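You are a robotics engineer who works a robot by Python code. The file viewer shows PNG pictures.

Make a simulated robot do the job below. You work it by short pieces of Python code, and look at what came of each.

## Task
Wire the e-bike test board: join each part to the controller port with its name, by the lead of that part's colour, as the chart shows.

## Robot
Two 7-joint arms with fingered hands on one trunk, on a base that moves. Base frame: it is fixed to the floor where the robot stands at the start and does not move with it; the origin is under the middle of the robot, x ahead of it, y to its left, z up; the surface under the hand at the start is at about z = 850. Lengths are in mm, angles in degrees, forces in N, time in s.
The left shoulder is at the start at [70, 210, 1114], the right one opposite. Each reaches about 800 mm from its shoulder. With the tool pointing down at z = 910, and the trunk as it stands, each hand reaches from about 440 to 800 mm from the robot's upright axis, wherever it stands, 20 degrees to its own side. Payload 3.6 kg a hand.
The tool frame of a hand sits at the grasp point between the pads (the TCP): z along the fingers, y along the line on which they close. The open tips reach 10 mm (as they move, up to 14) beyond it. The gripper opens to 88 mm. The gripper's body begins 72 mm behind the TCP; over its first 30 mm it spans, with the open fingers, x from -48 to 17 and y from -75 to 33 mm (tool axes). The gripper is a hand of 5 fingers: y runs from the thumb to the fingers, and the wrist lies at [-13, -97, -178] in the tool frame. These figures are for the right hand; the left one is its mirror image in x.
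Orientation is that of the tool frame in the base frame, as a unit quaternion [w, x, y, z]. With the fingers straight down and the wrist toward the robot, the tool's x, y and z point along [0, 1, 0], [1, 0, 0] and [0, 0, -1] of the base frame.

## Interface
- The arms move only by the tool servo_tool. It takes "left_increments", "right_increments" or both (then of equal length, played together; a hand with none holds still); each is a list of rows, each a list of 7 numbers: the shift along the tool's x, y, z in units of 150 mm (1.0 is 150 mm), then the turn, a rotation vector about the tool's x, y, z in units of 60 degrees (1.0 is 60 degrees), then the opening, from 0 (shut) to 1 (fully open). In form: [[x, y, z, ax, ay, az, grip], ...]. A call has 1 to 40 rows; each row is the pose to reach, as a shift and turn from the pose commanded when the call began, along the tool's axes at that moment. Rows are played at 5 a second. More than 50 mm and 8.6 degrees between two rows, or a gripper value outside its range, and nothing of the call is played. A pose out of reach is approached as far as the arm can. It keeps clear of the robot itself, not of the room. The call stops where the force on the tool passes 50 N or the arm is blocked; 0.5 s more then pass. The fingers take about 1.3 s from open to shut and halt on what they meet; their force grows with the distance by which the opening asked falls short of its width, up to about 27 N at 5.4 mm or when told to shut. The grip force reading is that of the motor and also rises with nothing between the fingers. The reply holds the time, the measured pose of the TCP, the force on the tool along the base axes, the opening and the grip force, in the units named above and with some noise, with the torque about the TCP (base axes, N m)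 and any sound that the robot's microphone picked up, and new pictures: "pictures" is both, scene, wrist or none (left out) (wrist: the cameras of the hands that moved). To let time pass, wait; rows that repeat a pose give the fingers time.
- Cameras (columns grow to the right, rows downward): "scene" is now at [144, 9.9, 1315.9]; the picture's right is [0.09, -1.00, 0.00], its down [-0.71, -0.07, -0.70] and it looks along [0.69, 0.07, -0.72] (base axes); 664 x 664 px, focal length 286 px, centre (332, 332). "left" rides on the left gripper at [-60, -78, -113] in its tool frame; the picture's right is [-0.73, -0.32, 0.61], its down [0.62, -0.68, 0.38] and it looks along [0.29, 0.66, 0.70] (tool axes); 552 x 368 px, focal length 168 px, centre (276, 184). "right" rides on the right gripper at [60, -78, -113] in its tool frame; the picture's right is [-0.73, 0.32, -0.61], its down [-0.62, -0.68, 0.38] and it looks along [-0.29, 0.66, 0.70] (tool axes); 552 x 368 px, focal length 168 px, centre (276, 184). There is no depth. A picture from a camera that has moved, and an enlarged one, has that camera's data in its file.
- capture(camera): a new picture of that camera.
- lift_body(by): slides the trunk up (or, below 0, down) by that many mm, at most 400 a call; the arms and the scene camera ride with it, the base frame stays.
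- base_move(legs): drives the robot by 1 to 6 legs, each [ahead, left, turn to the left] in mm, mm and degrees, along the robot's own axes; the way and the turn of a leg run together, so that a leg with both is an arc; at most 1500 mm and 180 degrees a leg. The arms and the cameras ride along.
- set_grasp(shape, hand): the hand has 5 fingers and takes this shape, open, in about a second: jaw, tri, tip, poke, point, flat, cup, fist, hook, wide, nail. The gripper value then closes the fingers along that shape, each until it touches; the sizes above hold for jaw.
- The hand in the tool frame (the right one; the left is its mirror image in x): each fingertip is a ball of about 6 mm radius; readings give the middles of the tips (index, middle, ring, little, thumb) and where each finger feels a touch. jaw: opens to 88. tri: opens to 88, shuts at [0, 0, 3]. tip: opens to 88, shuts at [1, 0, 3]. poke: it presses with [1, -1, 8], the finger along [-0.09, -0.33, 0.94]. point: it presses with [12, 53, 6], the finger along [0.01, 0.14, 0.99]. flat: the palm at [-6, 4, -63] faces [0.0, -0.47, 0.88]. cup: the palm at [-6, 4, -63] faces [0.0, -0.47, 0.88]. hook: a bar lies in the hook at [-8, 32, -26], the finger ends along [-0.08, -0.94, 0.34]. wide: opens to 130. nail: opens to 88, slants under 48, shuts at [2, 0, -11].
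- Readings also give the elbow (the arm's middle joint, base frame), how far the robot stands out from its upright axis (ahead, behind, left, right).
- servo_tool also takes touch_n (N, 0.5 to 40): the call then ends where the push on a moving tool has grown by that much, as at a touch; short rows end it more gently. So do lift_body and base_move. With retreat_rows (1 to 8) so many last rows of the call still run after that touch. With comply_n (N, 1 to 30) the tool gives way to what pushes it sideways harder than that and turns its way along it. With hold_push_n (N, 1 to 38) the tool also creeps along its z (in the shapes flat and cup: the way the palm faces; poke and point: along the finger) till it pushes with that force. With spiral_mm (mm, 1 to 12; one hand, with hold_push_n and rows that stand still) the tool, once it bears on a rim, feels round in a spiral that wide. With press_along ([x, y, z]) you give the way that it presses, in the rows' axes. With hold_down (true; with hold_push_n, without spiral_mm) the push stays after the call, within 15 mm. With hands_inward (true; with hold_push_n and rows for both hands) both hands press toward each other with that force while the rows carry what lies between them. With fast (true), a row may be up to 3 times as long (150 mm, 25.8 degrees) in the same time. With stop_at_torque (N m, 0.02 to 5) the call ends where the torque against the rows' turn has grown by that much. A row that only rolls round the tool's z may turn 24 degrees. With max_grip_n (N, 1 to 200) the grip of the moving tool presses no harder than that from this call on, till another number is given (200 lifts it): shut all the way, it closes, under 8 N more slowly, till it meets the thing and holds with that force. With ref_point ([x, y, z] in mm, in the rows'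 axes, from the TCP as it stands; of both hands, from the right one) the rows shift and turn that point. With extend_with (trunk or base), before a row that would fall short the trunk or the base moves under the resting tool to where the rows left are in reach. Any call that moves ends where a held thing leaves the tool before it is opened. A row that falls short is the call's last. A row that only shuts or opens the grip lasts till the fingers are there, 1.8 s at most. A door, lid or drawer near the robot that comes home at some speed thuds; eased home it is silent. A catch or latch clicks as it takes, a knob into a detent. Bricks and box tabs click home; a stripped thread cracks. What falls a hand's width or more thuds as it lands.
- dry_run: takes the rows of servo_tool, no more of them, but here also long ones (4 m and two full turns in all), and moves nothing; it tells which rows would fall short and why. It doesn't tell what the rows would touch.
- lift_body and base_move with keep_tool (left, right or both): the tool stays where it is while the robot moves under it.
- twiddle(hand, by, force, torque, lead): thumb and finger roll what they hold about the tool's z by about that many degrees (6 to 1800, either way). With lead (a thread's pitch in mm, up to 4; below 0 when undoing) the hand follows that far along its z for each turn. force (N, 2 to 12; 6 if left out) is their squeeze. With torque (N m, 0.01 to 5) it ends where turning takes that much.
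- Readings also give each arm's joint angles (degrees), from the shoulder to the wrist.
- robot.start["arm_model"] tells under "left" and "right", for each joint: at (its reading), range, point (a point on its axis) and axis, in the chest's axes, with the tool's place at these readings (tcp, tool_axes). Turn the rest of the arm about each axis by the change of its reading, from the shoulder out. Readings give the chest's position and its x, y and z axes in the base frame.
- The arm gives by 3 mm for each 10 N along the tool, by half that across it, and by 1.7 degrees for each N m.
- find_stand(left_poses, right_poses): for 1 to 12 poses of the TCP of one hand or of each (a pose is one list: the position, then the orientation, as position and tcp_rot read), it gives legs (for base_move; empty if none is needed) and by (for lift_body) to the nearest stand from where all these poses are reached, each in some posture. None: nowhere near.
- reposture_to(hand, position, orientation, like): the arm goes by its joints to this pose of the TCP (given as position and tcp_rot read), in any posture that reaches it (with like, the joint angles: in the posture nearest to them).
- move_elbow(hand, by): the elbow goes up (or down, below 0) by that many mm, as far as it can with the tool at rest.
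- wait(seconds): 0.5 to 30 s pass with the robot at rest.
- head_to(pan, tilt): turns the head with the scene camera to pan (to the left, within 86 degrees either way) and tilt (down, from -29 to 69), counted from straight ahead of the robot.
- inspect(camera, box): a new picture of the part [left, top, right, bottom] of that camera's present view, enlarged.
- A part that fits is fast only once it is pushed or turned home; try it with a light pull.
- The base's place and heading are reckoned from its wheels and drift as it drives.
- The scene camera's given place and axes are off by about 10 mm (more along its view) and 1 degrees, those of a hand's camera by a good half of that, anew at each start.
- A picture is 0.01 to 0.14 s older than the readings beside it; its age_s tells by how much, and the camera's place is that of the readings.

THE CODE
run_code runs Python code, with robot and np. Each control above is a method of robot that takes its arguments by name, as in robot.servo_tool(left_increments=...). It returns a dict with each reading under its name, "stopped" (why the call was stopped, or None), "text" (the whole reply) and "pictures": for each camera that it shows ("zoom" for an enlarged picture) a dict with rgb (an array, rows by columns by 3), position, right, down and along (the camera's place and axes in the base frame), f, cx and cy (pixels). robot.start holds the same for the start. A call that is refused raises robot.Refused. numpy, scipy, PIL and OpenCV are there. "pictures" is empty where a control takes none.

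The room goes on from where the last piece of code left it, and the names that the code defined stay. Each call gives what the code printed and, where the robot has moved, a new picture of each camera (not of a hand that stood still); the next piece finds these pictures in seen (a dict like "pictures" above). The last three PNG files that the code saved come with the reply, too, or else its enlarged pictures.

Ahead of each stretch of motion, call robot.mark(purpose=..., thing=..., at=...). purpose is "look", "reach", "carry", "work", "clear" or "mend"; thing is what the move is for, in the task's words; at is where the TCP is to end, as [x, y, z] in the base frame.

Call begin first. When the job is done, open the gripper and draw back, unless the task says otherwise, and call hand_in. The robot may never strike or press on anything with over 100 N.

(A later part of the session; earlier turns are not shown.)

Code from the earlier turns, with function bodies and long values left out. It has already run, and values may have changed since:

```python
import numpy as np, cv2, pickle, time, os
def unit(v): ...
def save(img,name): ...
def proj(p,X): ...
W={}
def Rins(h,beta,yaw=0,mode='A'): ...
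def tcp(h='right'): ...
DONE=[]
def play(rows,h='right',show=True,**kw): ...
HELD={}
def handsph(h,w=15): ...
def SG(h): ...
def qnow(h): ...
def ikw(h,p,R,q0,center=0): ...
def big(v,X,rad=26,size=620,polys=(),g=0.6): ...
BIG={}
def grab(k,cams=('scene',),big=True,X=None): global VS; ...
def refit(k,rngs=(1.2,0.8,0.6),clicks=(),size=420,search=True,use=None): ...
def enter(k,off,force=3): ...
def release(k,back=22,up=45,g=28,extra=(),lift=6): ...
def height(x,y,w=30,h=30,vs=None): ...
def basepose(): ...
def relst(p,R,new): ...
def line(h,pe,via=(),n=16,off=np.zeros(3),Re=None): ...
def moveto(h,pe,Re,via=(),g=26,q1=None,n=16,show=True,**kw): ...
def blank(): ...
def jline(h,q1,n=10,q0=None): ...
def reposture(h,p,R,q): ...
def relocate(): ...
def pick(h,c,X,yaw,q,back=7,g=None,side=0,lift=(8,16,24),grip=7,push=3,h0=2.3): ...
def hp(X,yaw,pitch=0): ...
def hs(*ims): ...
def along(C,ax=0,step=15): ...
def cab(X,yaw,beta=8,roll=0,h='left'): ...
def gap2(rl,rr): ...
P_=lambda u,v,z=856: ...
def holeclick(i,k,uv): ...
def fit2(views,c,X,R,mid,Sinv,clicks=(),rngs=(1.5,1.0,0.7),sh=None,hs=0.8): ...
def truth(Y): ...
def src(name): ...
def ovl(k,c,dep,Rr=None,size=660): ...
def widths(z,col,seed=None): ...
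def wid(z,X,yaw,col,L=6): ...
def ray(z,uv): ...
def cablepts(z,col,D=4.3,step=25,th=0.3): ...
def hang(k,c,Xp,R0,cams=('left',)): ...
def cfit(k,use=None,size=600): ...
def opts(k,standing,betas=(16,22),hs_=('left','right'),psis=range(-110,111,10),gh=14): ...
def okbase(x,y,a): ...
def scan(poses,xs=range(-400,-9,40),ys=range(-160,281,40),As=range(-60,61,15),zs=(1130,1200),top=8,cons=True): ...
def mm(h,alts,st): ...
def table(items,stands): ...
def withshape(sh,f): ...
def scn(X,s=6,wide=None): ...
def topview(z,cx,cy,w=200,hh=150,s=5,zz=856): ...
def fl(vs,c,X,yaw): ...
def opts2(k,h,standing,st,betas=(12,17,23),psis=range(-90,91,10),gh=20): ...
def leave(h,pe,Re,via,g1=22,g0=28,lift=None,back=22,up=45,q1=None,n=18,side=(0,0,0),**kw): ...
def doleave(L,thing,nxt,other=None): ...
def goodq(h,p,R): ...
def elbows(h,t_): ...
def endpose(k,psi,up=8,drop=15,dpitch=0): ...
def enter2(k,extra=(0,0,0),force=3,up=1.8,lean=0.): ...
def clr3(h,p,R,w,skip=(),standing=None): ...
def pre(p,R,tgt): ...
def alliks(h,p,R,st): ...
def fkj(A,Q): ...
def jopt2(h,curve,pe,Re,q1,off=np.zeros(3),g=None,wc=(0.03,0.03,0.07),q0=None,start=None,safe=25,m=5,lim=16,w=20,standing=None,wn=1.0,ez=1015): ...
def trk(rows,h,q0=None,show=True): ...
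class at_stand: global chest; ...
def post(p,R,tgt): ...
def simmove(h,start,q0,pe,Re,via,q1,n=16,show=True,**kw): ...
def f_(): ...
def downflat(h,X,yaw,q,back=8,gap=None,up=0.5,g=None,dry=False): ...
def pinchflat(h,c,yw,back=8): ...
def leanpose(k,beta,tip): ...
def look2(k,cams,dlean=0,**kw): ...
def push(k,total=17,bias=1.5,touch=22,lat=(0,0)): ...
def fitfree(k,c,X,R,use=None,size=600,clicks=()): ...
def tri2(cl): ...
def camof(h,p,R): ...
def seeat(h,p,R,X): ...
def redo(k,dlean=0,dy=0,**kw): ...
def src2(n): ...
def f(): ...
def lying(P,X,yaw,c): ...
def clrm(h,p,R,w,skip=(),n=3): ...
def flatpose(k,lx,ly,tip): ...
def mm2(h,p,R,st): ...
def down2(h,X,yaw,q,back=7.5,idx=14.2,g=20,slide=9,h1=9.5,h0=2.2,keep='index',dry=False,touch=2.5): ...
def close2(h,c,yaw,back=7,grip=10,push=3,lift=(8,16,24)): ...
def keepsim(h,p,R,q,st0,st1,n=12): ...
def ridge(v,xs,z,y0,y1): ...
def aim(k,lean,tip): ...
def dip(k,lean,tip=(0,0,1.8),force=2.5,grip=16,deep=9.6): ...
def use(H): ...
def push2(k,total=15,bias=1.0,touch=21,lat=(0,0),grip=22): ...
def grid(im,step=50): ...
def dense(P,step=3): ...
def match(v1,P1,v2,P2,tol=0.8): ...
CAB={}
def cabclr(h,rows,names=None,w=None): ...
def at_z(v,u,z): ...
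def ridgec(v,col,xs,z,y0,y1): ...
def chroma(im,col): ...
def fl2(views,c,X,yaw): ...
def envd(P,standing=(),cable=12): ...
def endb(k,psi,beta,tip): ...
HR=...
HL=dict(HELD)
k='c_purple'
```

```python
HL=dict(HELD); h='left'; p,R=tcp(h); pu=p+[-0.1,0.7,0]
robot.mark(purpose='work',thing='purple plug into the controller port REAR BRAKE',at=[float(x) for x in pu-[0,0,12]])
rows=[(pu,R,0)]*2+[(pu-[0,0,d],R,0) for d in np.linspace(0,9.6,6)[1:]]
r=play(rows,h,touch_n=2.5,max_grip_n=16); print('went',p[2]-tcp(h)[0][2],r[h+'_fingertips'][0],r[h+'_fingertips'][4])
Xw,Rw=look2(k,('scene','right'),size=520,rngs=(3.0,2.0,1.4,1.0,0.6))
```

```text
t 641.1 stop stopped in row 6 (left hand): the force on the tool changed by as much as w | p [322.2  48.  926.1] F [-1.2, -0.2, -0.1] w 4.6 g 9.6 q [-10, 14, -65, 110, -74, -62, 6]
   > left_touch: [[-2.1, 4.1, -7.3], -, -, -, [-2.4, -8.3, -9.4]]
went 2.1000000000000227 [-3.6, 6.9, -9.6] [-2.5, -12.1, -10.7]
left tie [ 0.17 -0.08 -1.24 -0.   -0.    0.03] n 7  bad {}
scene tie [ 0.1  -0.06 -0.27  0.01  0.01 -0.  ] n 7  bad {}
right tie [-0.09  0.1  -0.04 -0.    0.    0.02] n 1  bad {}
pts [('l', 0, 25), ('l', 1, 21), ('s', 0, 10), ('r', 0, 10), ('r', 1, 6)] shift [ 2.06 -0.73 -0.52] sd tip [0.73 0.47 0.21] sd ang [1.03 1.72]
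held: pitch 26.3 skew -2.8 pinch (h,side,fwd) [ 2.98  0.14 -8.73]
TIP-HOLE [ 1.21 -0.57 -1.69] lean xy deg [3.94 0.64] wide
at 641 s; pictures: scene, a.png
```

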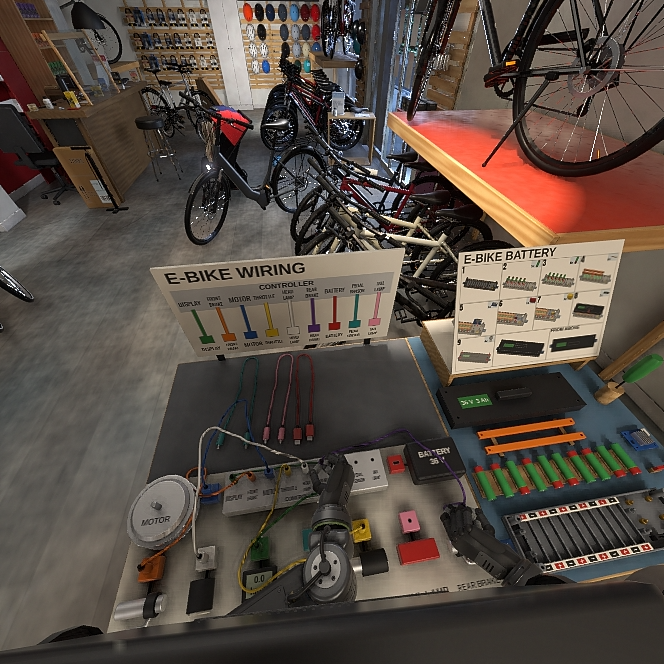

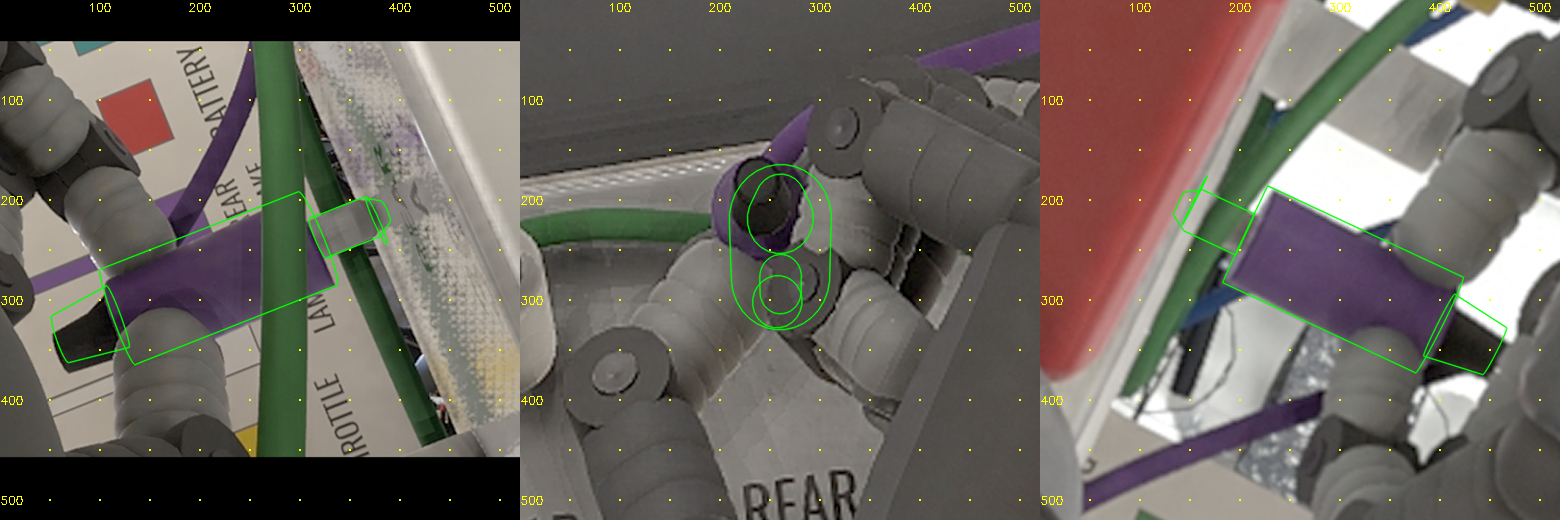

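```python
save(np.hstack([big(VS[0],W[k]+[0,0,3],rad=14,size=700),big(VS[2],W[k]+[0,0,3],rad=20,size=700)]),'a')
print(VS[0]['position'],VS[2]['position'],proj(VS[0],W[k]), BIG['left']@np.r_[proj(VS[0],W[k]),1],BIG['right']@np.r_[proj(VS[2],W[k]),1])
```

```text
[182.45  42.85 910.62] [  57.13 -249.95  886.11] [357.57 149.37] [420.   321.75] [303.53 325.52]
at 641 s; pictures: a.png
```

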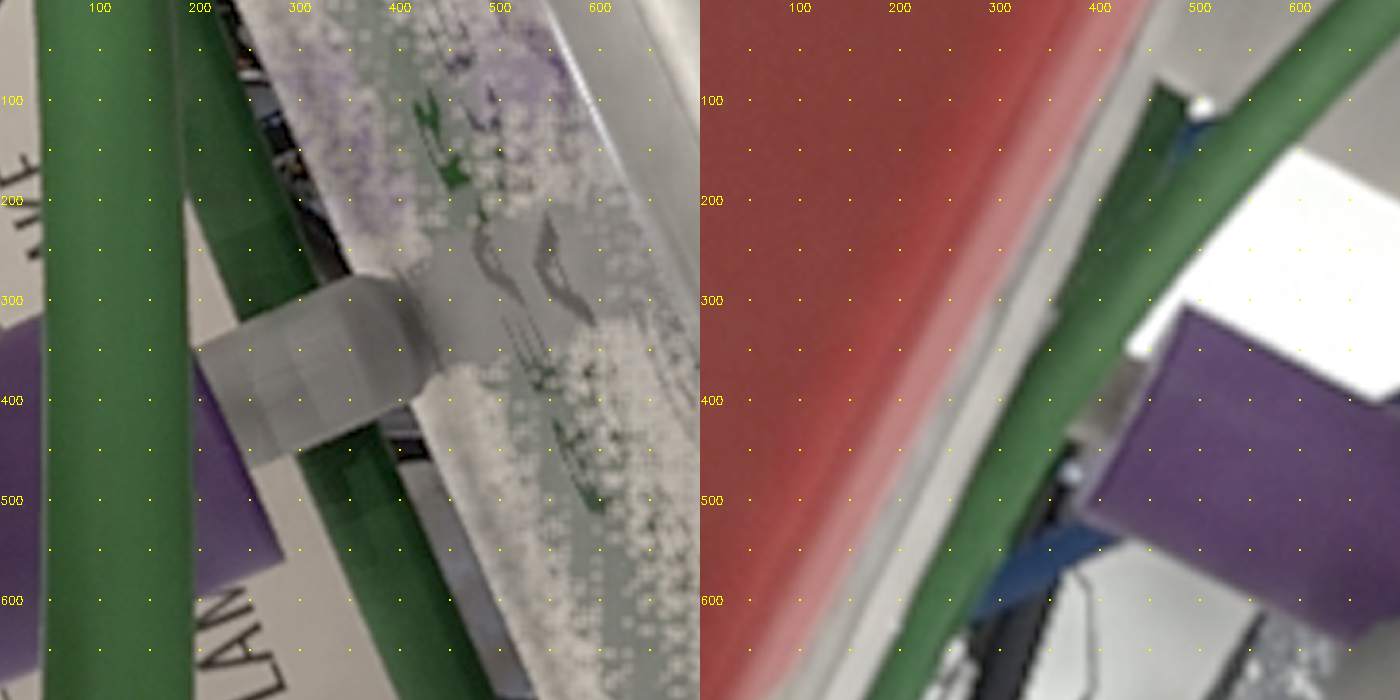

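```python
HL=dict(HELD); p,R=tcp(h); pu=p+[-1.2,0,0.2]
rows=[(pu,R,0)]*2+[(pu-[0,0,d],R,0) for d in np.linspace(0,7.5,5)[1:]]
r=play(rows,h,touch_n=2.5,max_grip_n=16); print('went',p-tcp(h)[0],r[h+'_fingertips'][0],r[h+'_fingertips'][4])
Xw,Rw=look2(k,('scene','right'),size=520,rngs=(3.0,2.0,1.4,1.0,0.6))
```

```text
t 642.6 stop stopped in row 5 (left hand): the force on the tool changed by as much as w | p [320.4  45.8 924.8] F [-0.1, 0.8, -1.7] w 4.6 g 8.5 q [-10, 14, -65, 110, -74, -62, 6]
   > left_touch: [[-1.8, 4.3, -8.3], -, -, -, [-2.3, -8.1, -8.8]]
went [1.71 2.29 1.3 ] [-3.6, 6.9, -9.6] [-1.8, -11.7, -11.4]
left tie [ 0.86 -0.11 -1.88 -0.12  0.04 -0.  ] n 8 hole bad {}
scene tie [ 0.1  -0.04 -0.21  0.    0.   -0.  ] n 7  bad {}
right no features
pts [('l', 0, 33), ('l', 1, 21), ('s', 0, 6), ('r', 0, 21), ('r', 1, 3)] shift [2.92 0.01 0.05] sd tip [0.41 0.3  0.18] sd ang [0.63 0.89]
held: pitch 26.4 skew -2.8 pinch (h,side,fwd) [ 3.73 -0.   -9.03]
TIP-HOLE [ 2.15  0.06 -2.85] lean xy deg [3.86 0.46] wide
at 643 s; pictures: scene, a.png
```

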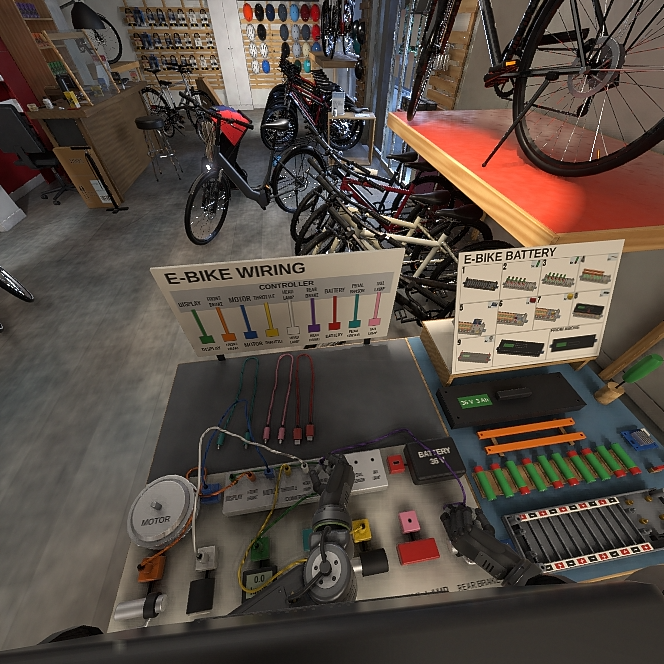

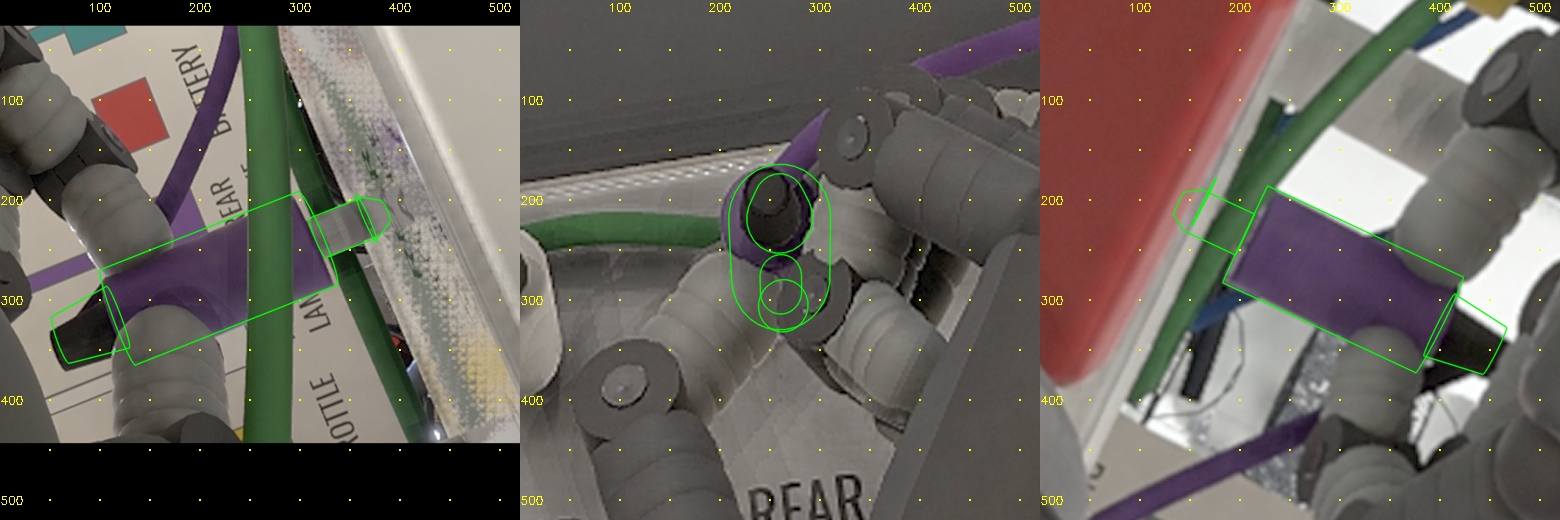

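```python
HL=dict(HELD); p,R=tcp(h)
rows=[(p+[0.3,0.3,-0.5],R,0)]+[(p+np.array([1.6,0.8,0])*min(1,d/4)-[0,0,d],R,0) for d in (2,4,6,8)]
r=play(rows,h,touch_n=7,max_grip_n=20); print('went',p-tcp(h)[0],r[h+'_fingertips'][0],r[h+'_fingertips'][4])
Xw,Rw=look2(k,('scene','right'),size=520,rngs=(3.0,2.0,1.4,1.0,0.6))
```

```text
t 644.4 stop stopped in row 5 (left hand): the force on the tool changed by as much as w | p [322.2  48.8 920.4] F [-1.4, 0.0, 0.0] w 4.2 g 20.1 q [-10, 14, -64, 109, -74, -62, 6]
   > left_touch: [[-1.3, 4.0, -6.8], -, -, -, [-2.6, -7.7, -8.0]]
went [-1.72 -3.09  4.4 ] [-3.6, 6.9, -9.6] [-0.9, -10.0, -11.8]
left tie [ 0.49 -0.23 -1.02 -0.12 -0.   -0.01] n 5  bad {}
scene tie [ 0.06 -0.04 -0.19  0.    0.01  0.01] n 7  bad {}
right tie [-0.09  0.1  -0.03 -0.    0.    0.02] n 1  bad {}
pts [('l', 0, 25), ('l', 1, 23), ('s', 0, 4), ('r', 0, 15)] shift [ 2.61 -0.44  0.36] sd tip [0.94 0.57 0.56] sd ang [0.97 1.92]
held: pitch 23.3 skew -5.3 pinch (h,side,fwd) [ 3.18  0.1  -8.8 ]
TIP-HOLE [ 0.88  0.1  -5.51] lean xy deg [-0.03  0.95] wide
at 644 s; pictures: scene, left, a.png
```

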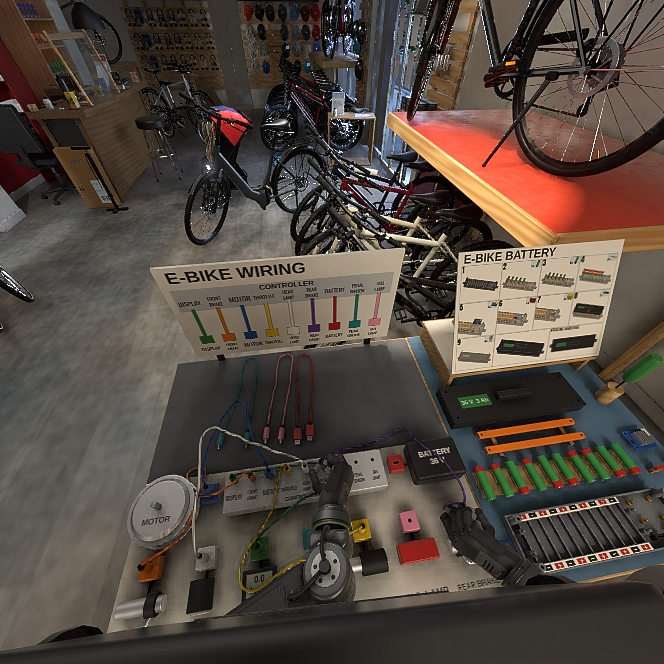

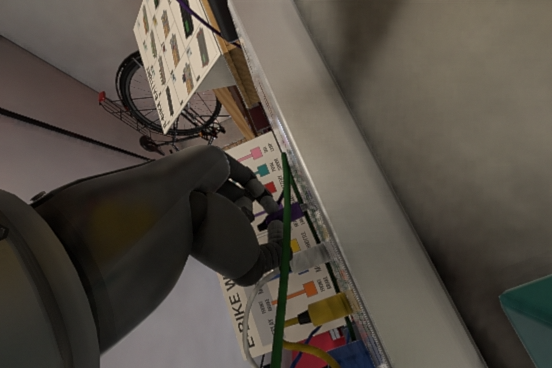

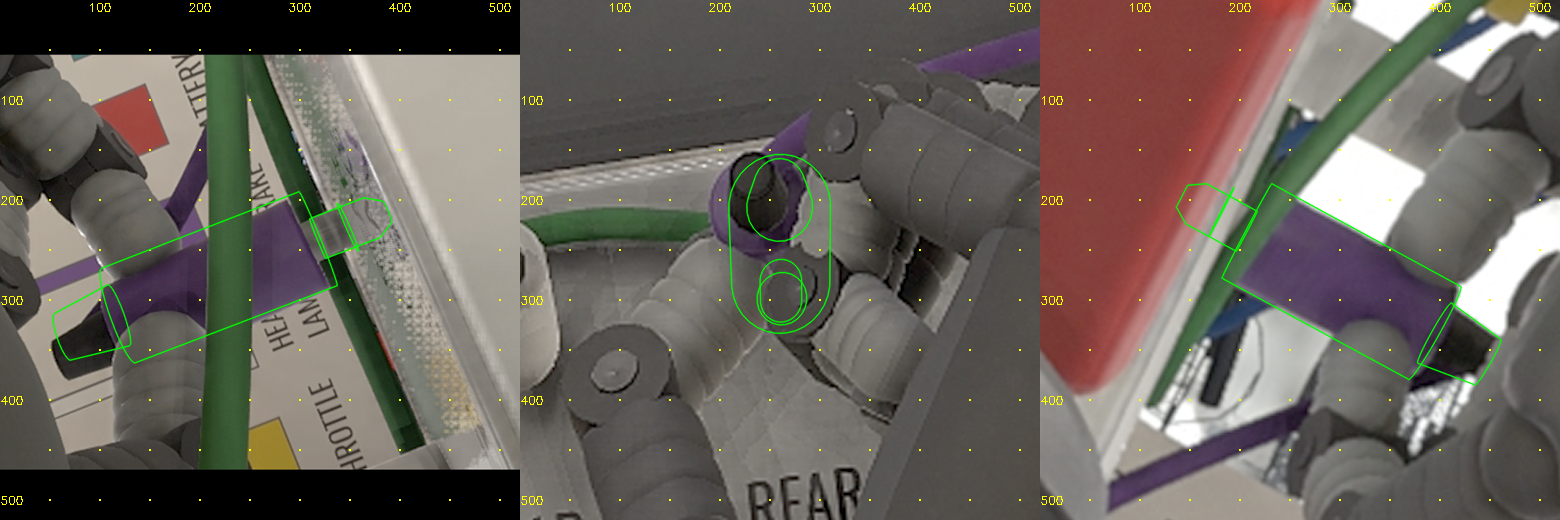

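```python
HL=dict(HELD)
ok=push2(k,total=13,bias=0,touch=21,lat=(0,-1.8),grip=22); print(ok)
Xw,Rw=look2(k,('scene','right'),size=520,rngs=(3.0,2.0,1.4,1.0,0.6))
```

```text
t 646.2 stop  | p [320.9  47.3 912.7] F [-1.8, 1.0, 15.2] w 2.9 g 21.9 q [-10, 13, -64, 107, -75, -61, 8]
   > left_touch: [[0.4, 4.1, -6.5], -, -, -, [-0.1, -8.3, -7.3]]
   > heard: snap
went 7.7 [-2.5, 6.7, -9.0] [1.6, -11.0, -12.1]
True
left tie [ 0.48  0.45 -0.28 -0.12  0.01 -0.02] n 3  bad {}
scene tie [ 0.11 -0.05 -0.28  0.01  0.   -0.  ] n 7  bad {}
right no features
pts [('l', 0, 38), ('r', 0, 20)] shift [ 3.66 -0.83 -0.31] sd tip [1.25 0.8  0.3 ] sd ang [1.17 2.49]
held: pitch 23.7 skew -9.5 pinch (h,side,fwd) [  3.22   0.12 -10.58]
TIP-HOLE [  0.35   0.16 -13.44] lean xy deg [-1.63  4.82] wide
at 646 s; pictures: scene, left, a.png
```

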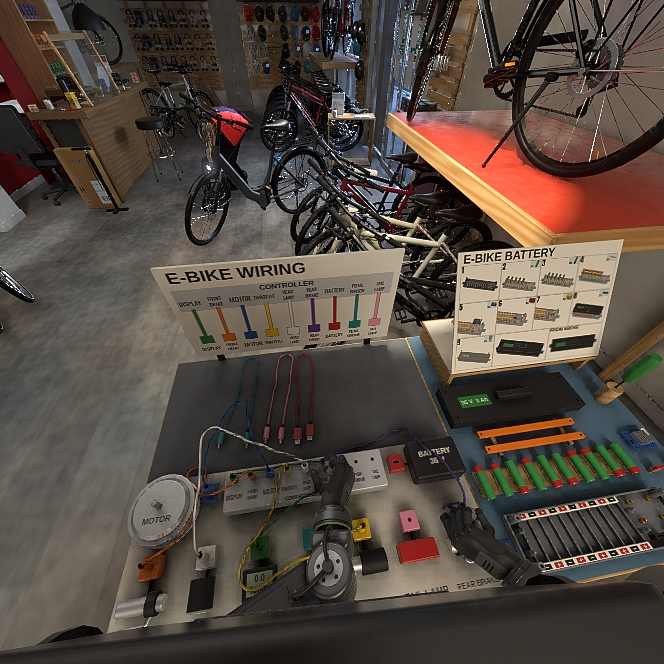

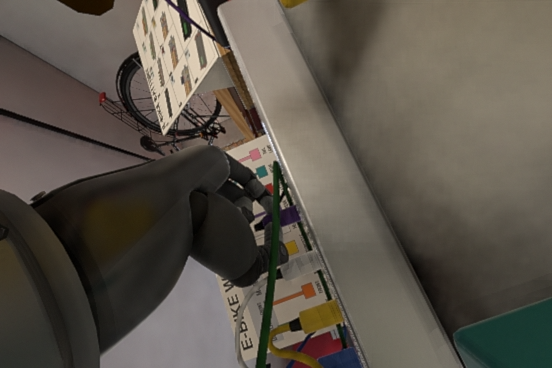

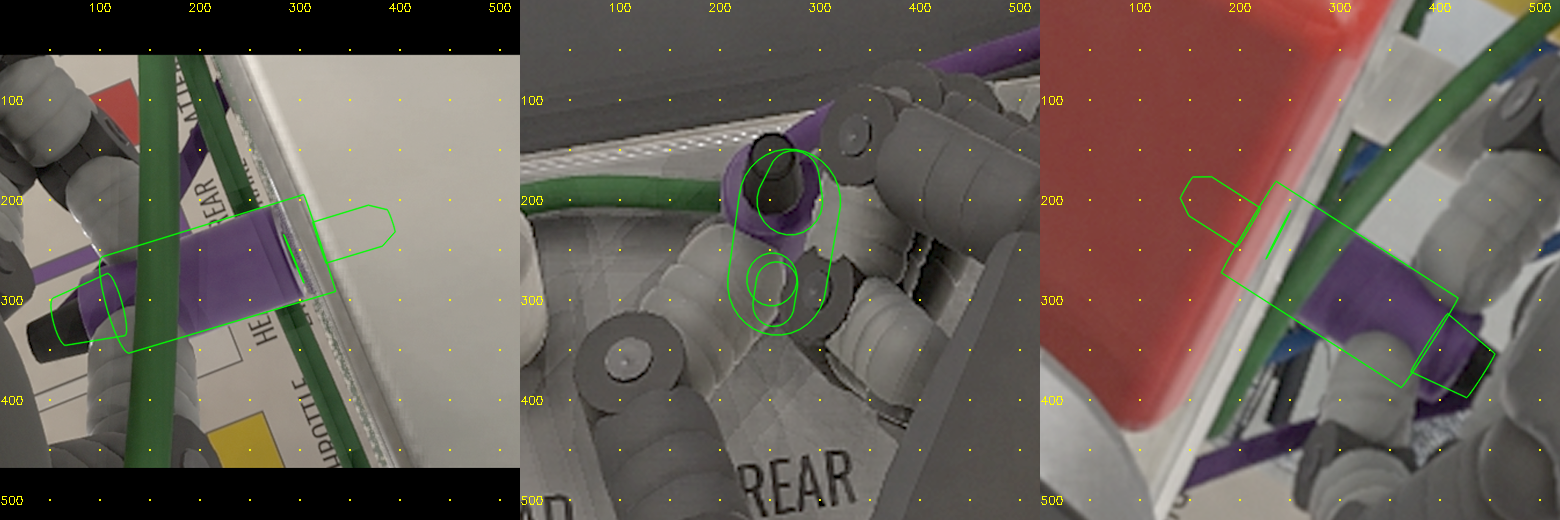

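```python
DONE.append('c_purple'); print(DONE)
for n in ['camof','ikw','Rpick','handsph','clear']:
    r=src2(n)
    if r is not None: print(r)
pr,Rr=tcp('right'); S=handsph('right',13); Pr=pr+S[:,:3]@Rr.T; tg=W['p_purple']+[0,0,4]
def vis(c,tg=tg):
    d=unit(c-tg); t=np.clip((Pr-tg)@d,0,None); return (np.linalg.norm(Pr-tg-t[:,None]*d,axis=1)-S[:,3]).min()
out=[]
for x in (260,290,320,350):
  for y in (-100,-60,-20,20):
    for z in (965,990):
      for psi in (-45,-30,-15):
        for be in (22,32):
            R=Rins('left',be,psi); p=np.array([x,y,z],float); c,u=seeat('left',p,R,tg)
            if not(20<u[0]<530 and 25<u[1]<345): continue
            q,e,m=ikw('left',p,R,qnow('left'),center=8)
            if e>1 or m<8: continue
            out.append((round(np.linalg.norm(c-tg)),x,y,z,psi,be,c.tolist(),u.tolist(),round(vis(c),1),round(m),clr3('left',p,R,26)[0]))
for o in sorted(out)[::6][:25]: print(o)
blank()
```

```text
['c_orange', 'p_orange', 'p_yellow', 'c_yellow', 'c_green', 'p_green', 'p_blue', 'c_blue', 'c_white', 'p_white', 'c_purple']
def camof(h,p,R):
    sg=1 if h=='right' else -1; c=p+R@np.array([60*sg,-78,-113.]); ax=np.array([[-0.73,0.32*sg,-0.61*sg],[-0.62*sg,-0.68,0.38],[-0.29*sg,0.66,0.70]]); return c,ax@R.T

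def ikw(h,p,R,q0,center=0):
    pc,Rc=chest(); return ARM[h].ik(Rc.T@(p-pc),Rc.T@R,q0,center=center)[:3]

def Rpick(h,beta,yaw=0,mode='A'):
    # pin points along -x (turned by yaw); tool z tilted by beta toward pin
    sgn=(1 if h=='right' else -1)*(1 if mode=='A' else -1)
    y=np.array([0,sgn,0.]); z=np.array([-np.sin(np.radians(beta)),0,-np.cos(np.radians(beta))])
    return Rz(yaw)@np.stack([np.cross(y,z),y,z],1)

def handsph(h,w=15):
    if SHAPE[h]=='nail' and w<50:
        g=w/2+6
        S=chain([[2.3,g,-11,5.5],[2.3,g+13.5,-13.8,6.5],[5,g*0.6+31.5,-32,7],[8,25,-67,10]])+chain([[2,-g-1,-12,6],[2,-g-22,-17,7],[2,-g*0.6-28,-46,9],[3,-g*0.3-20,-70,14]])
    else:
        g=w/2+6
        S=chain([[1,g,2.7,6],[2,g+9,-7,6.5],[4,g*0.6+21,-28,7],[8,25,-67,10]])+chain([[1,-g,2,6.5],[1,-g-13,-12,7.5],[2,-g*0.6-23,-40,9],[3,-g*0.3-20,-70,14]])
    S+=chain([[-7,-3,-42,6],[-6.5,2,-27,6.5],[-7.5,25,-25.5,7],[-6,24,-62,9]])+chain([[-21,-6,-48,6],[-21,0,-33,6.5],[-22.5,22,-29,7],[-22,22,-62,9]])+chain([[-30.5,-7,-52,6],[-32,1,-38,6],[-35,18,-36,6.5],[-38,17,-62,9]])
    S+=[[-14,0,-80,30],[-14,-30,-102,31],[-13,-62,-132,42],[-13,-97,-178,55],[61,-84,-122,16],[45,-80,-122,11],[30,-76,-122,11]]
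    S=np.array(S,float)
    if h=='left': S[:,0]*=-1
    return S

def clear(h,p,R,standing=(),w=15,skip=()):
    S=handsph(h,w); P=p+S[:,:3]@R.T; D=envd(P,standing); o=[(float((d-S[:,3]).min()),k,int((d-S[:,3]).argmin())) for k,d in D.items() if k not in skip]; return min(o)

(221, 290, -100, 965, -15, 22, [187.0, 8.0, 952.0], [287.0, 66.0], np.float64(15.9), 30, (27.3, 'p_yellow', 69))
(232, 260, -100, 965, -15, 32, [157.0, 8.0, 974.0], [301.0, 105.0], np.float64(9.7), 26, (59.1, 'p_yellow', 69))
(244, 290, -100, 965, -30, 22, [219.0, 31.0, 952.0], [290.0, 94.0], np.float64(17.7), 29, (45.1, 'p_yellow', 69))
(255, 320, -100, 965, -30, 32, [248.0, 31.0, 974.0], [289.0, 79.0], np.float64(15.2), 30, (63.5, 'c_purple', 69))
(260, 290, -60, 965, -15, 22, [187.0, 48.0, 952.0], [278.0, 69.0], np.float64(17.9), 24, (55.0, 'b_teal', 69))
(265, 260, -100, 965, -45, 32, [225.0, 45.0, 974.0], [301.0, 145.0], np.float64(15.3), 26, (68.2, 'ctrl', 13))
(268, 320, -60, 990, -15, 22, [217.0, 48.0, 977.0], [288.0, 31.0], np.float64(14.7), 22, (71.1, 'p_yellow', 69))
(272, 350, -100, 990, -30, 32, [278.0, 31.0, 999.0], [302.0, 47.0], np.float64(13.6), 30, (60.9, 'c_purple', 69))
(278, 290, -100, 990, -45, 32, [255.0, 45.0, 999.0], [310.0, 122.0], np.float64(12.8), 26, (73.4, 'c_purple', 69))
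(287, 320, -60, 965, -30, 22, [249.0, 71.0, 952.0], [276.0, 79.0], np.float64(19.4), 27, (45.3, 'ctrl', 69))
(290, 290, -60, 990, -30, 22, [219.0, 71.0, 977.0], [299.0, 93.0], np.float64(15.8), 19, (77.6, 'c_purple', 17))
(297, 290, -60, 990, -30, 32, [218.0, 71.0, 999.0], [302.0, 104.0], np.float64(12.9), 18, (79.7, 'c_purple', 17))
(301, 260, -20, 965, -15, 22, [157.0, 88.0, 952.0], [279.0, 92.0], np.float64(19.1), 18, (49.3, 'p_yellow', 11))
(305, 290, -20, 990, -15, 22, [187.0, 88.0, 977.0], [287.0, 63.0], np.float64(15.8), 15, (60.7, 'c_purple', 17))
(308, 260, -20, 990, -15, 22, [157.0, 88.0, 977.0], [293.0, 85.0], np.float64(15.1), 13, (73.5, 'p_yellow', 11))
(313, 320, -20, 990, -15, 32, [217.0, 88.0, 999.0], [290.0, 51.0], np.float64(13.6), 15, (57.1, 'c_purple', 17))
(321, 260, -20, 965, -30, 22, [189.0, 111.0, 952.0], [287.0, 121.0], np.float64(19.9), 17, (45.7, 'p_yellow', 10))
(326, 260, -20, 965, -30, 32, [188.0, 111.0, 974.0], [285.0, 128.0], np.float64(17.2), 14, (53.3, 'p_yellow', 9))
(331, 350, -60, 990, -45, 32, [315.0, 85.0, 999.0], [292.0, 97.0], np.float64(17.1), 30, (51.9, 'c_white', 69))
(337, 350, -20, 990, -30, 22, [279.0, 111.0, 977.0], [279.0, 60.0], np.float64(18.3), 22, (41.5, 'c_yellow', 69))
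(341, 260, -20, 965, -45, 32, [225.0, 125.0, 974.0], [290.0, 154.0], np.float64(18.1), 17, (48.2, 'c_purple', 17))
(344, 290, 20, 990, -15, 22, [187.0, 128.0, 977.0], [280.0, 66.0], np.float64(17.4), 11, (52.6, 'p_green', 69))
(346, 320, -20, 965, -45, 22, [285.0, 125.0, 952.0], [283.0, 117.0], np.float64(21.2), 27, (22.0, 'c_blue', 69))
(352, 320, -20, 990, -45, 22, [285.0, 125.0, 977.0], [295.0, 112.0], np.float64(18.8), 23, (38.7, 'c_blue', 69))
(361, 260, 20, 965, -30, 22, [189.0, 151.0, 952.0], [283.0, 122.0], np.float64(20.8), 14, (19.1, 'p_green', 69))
at 646 s; pictures: a.png
```

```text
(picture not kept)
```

```python
h='left'; pe=np.array([280,-45,985.]); Re=Rins('left',26,-15); q1=ikw(h,pe,Re,qnow(h),center=8)[0]; print(q1.round(),seeat(h,pe,Re,tg))
L=leave(h,pe,Re,[],g1=24,g0=22,q1=q1,n=10,back=14,up=42)
gap2(L['rows'],[(pr,Rr,0)]); cabclr(h,L['rows']); print(list(CAB)); blank()
```

```text
[  7.  24. -74. 127. -25. -45. -34.] (array([177.,  63., 981.]), array([294.,  76.]))
   [293.  12. 964.] z [ 0.9  0.2 -0.4] [-9, 17, -69, 120, -63, -57, -10]
   [288. -13. 973.] z [ 0.9  0.  -0.4] [-3, 21, -72, 124, -48, -52, -19]
   [282. -38. 982.] z [ 0.9 -0.2 -0.4] [7, 24, -76, 127, -32, -48, -27]
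rows 10 clear [(6.9, 'c_purple', 13, 0), (13.3, 'throttle', 69, 1)] | dry: every row is in reach 
track: max err 0.0 min margin 17 end q [  7.  24. -74. 127. -24. -45. -34.] max step 11.0
[20, 20, 20, 23, 24, 21, 19, 18, 17, 17]
hands gap 104
cables [(29.0, 'white', 'row', 0, 'sph', 15, [316.0, 83.0, 938.0]), (81.9, 'blue', 'row', 0, 'sph', 17, [316.0, 154.0, 935.0])]
['white', 'blue']
at 646 s; pictures: scene, a.png
```

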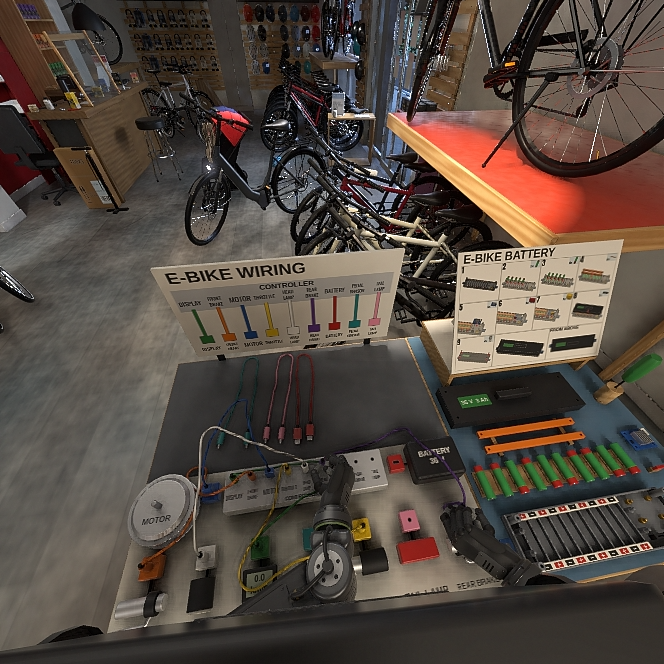

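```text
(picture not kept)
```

```python
r=doleave(L,'purple plug at the controller',('clear','purple plug at the controller'))
use(HR); k='p_purple'; h='right'
Xw,Rw=look2(k,('scene','left'),size=520,rngs=(3.0,2.0,1.4,1.0,0.6))
```

```text
t 647.4 stop  | p [322.2  46.1 912.8] F [0.4, -0.6, -0.9] w 22.9 g 0.1 q [-10, 14, -64, 107, -75, -61, 8]
t 650.2 stop  | p [281.4 -42.7 985.2] F [-0.1, 0.3, -0.2] w 24.6 g 0.1 q [9, 25, -76, 128, -26, -46, -31]
right no features
scene tie [ 0.08 -0.07 -0.4  -0.    0.01  0.03] n 3  bad {}
left tie [ 0.45  1.02 -1.88 -0.09  0.12 -0.07] n 14 hole bad {}
pts [('r', 0, 46), ('r', 1, 3), ('s', 0, 5), ('l', 0, 27), ('l', 1, 21)] shift [1.07 0.51 2.81] sd tip [0.14 0.89 0.3 ] sd ang [0.82 0.59]
held: pitch 11.5 skew -2.3 pinch (h,side,fwd) [ 3.28  0.42 -9.16]
TIP-HOLE [-2.22  1.68  3.89] lean xy deg [-7.57  0.95] wide
at 650 s; pictures: scene, left, a.png
```

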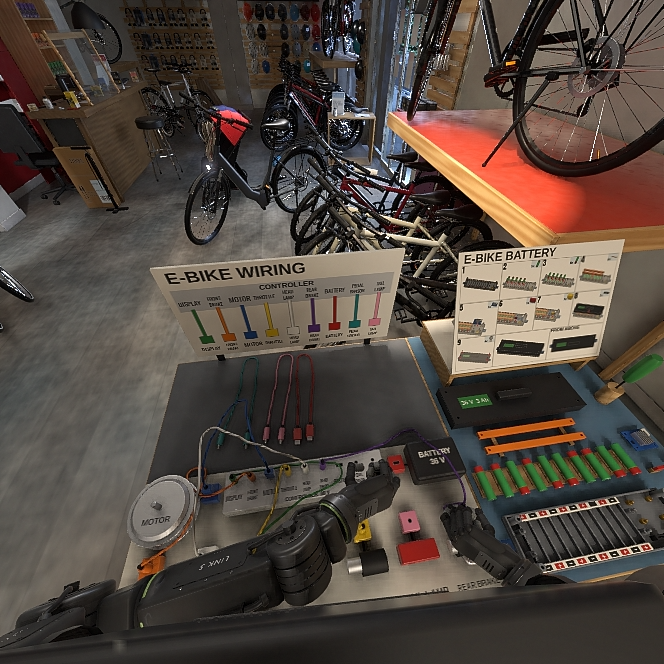

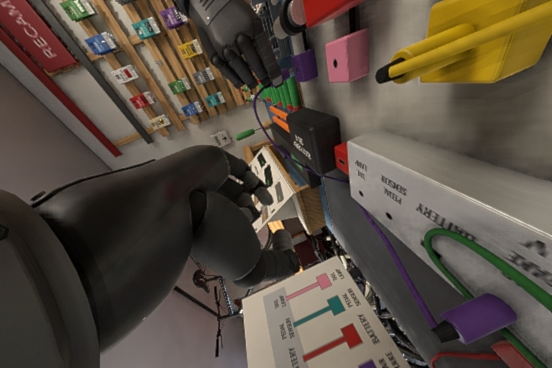

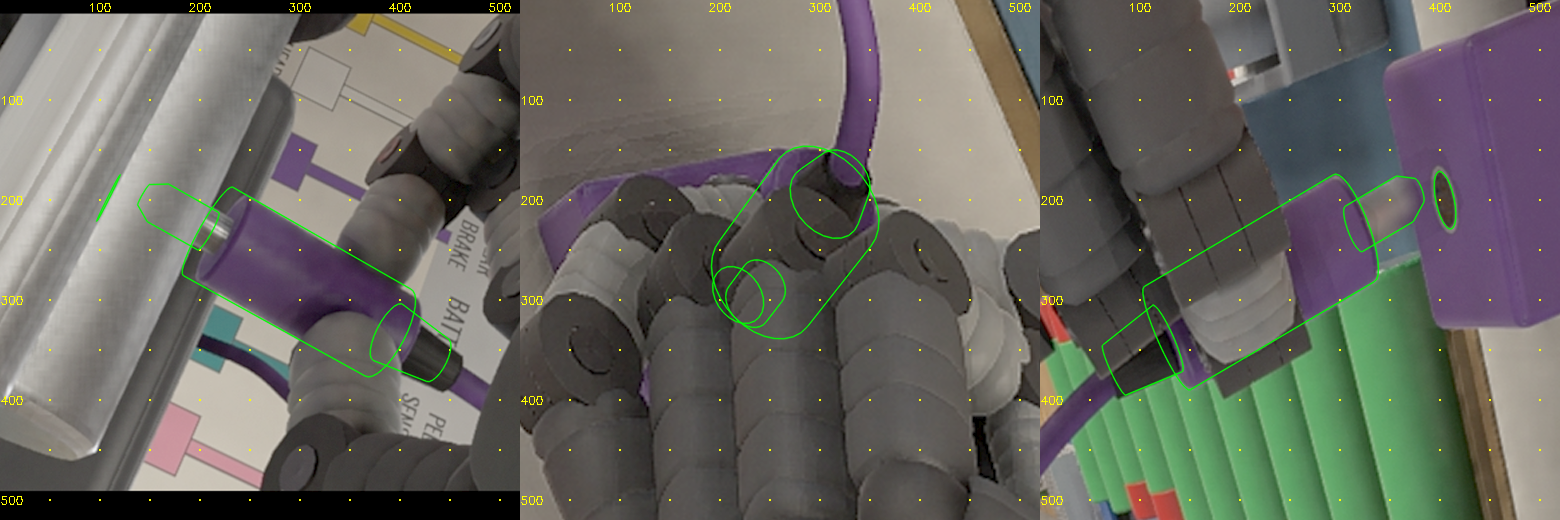

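```python
HR=dict(HELD)
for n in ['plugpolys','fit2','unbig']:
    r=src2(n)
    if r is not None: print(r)
top=Xw-Rw[:,2]*20
v=VS[1]
im=big(v,top,rad=14,size=700); M=BIG['scene']
for zz in (-13,-17,-21,-25):
    u=M@np.r_[proj(v,Xw+Rw[:,2]*zz),1]; cv2.circle(im,tuple(int(a) for a in u),3,(0,255,0),-1); cv2.putText(im,str(zz),(int(u[0])+6,int(u[1])),0,0.5,(0,255,0))
v=VS[2]; im2=big(v,top,rad=14,size=700); M=BIG['left']
for zz in (-13,-17,-21,-25):
    u=M@np.r_[proj(v,Xw+Rw[:,2]*zz),1]; cv2.circle(im2,tuple(int(a) for a in u),3,(0,255,0),-1); cv2.putText(im2,str(zz),(int(u[0])+6,int(u[1])),0,0.5,(0,255,0))
save(np.hstack([im,im2]),'a')
```

```text
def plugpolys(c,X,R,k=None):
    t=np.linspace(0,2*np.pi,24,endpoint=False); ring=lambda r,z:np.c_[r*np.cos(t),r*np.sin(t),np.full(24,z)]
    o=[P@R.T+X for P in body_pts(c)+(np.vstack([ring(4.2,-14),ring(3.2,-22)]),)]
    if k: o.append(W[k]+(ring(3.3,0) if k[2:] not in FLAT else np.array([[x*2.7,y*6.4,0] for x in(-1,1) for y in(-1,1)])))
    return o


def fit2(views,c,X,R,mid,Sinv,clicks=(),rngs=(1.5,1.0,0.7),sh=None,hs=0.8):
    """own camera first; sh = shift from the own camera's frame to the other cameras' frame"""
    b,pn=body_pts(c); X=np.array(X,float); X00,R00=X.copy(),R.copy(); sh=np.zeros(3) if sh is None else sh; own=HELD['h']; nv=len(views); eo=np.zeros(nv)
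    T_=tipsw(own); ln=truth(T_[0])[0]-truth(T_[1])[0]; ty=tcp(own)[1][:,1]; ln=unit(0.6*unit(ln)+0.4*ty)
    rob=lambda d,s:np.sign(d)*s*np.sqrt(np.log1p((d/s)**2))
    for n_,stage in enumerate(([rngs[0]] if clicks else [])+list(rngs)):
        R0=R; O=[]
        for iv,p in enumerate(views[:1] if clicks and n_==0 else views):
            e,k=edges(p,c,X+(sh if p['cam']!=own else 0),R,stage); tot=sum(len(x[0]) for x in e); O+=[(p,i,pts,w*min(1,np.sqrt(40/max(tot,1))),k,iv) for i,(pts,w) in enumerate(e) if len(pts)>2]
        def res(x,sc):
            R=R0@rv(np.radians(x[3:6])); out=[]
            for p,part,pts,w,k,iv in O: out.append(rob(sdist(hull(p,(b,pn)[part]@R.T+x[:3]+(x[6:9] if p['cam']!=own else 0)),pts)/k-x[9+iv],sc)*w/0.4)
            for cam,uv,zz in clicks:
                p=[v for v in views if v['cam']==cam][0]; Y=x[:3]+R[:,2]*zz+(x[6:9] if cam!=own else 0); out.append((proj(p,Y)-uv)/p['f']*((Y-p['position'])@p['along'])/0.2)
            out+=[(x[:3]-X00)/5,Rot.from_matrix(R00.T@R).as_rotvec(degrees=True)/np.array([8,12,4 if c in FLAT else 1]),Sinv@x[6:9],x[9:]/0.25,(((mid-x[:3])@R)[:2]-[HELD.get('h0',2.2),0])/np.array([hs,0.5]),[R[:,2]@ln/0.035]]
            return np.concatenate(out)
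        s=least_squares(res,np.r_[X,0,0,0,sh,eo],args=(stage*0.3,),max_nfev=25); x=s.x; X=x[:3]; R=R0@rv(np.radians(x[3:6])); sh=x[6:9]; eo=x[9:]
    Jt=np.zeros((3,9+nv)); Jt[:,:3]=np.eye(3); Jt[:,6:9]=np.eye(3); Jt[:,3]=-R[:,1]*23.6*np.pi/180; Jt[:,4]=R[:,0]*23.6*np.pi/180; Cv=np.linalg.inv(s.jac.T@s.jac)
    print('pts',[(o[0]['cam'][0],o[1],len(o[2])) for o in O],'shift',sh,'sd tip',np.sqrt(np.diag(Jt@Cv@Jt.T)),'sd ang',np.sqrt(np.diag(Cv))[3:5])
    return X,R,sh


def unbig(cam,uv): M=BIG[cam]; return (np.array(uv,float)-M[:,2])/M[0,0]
at 650 s; pictures: a.png
```

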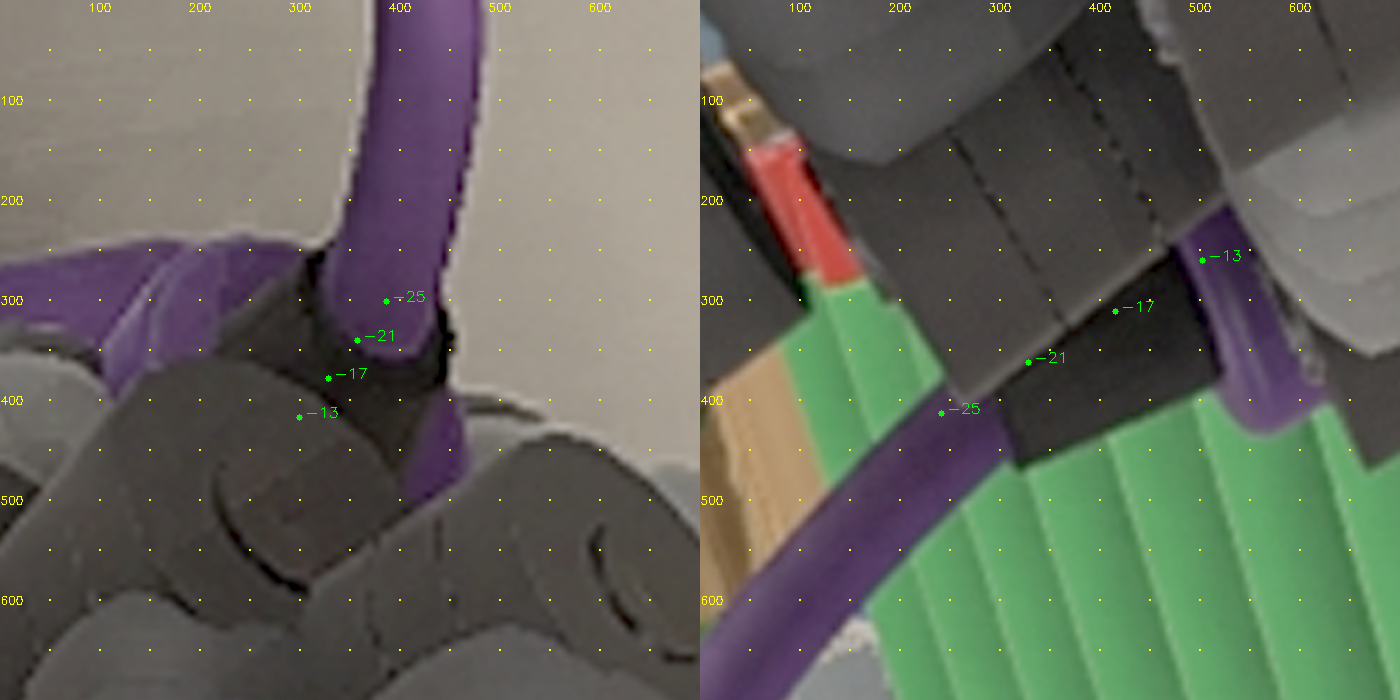

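```python
h='right'; p,R=tcp(h); pu=p+[2.4,-1.45,-1.7]
robot.mark(purpose='carry',thing='purple plug to the REAR BRAKE socket',at=[float(x) for x in pu])
rows=[((p+pu)/2,R,0),(pu,R,0),(pu,R,0)]; t_=trk(rows,h); print(clr3(h,pu-[0,0,14],R,13,skip=(k,)))
r=play(rows,h,max_grip_n=20)
Xw,Rw=look2(k,('scene','left'),size=520,rngs=(2.0,1.4,1.0,0.6))
```

```text
rows 3 err 0.0 margins [5, 6, 6] end [-60, 12, 15, 120, -54, 35, -14] min elbow z 1141 max step 0
[(8.5, 'board', 69), (11.4, 'rbrake', 19), (14.2, 'b_purple', 13)]
t 651.1 stop  | p [ 209.3 -204.2  914.3] F [-0.9, 0.2, -0.4] w 6.6 g 9.3 q [-61, 13, 15, 120, -53, 35, -16]
   > right_touch: [[1.6, 4.7, -9.3], -, -, -, [2.6, -6.7, -9.4]]
right no features
scene tie [ 0.07 -0.06 -0.38 -0.01  0.01  0.04] n 3  bad {}
left tie [ 0.52  1.06 -1.6  -0.2   0.07  0.09] n 15 hole bad {}
pts [('r', 0, 38), ('s', 0, 7), ('l', 0, 24), ('l', 1, 22)] shift [0.27 0.06 1.38] sd tip [0.16 0.8  0.3 ] sd ang [0.88 0.54]
held: pitch 11.5 skew -2.2 pinch (h,side,fwd) [ 3.34  0.57 -8.35]
TIP-HOLE [0.19 0.31 1.76] lean xy deg [-7.46  1.07] wide
at 651 s; pictures: scene, a.png
```

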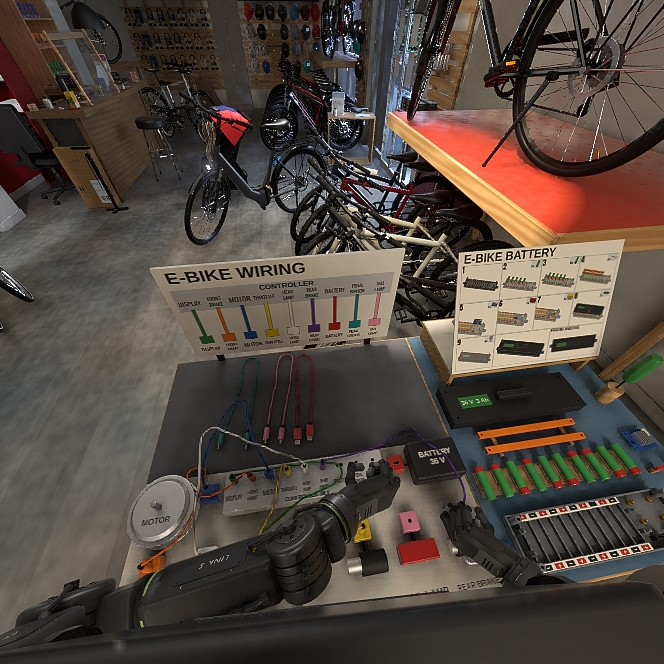

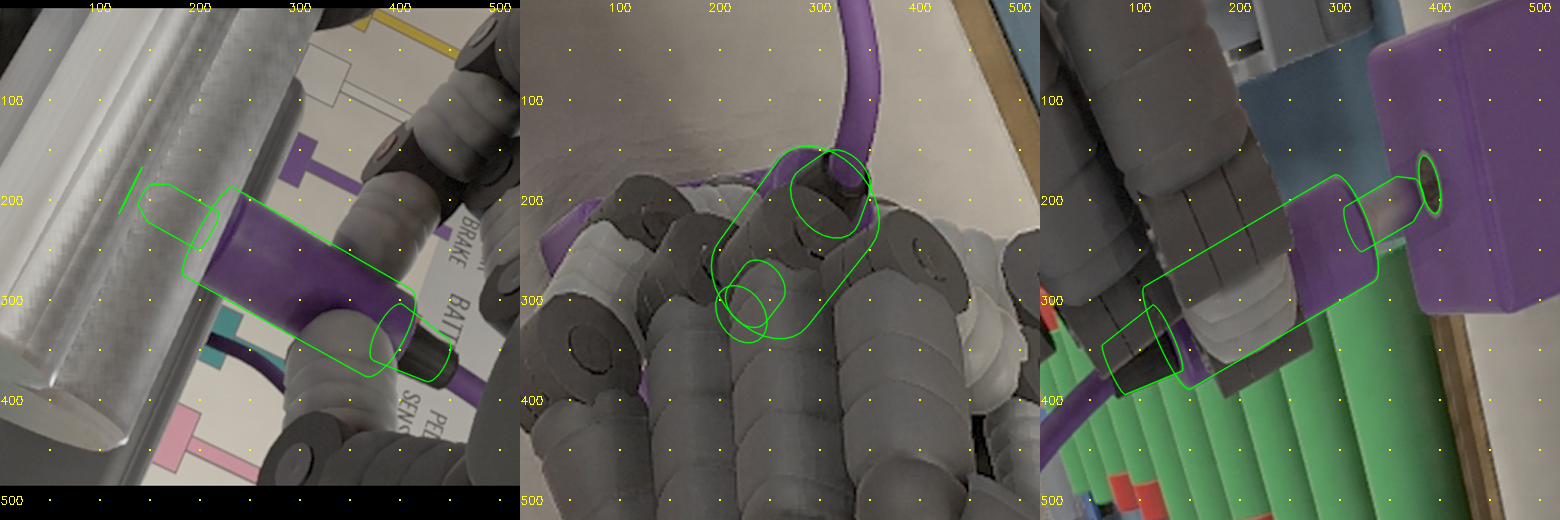

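```python
HR=dict(HELD); p,R=tcp(h); pu=p+[-0.1,-0.2,0]
robot.mark(purpose='work',thing='purple plug into the REAR BRAKE socket',at=[float(x) for x in pu-[0,0,12]])
rows=[(pu,R,0)]+[(pu-[0.12*d,0,d],R,0) for d in np.linspace(0,9.6,6)[1:]]
r=play(rows,h,touch_n=2.5,max_grip_n=16); print('went',p-tcp(h)[0],r[h+'_fingertips'][0],r[h+'_fingertips'][4])
Xw,Rw=look2(k,('scene','left'),size=520,rngs=(2.0,1.4,1.0,0.6))
```

```text
t 652.7 stop stopped in row 6 (right hand): the force on the tool changed by as much as  | p [ 208.2 -204.9  911.1] F [-0.2, 1.0, 1.1] w 6.0 g 9.3 q [-60, 12, 15, 119, -52, 36, -16]
   > right_touch: [[3.0, 4.3, -7.6], -, -, -, [3.0, -7.0, -8.6]]
went [1.1  0.69 3.2 ] [3.8, 8.2, -10.5] [3.5, -11.3, -12.7]
right no features
scene tie [ 0.08 -0.07 -0.41 -0.    0.01  0.04] n 3  bad {}
left tie [ 0.53  0.87 -1.72 -0.13  0.04  0.08] n 15  bad {'p_purple': 0.5}
pts [('r', 0, 24), ('r', 1, 7), ('s', 0, 6), ('l', 0, 25), ('l', 1, 12)] shift [ 1.47  0.8  -1.03] sd tip [0.15 0.81 0.31] sd ang [1.01 0.57]
held: pitch 11.6 skew -2.2 pinch (h,side,fwd) [ 3.95  0.74 -7.07]
TIP-HOLE [ 0.15  0.06 -3.26] lean xy deg [-7.4   0.96] wide
at 653 s; pictures: scene, right, a.png
```

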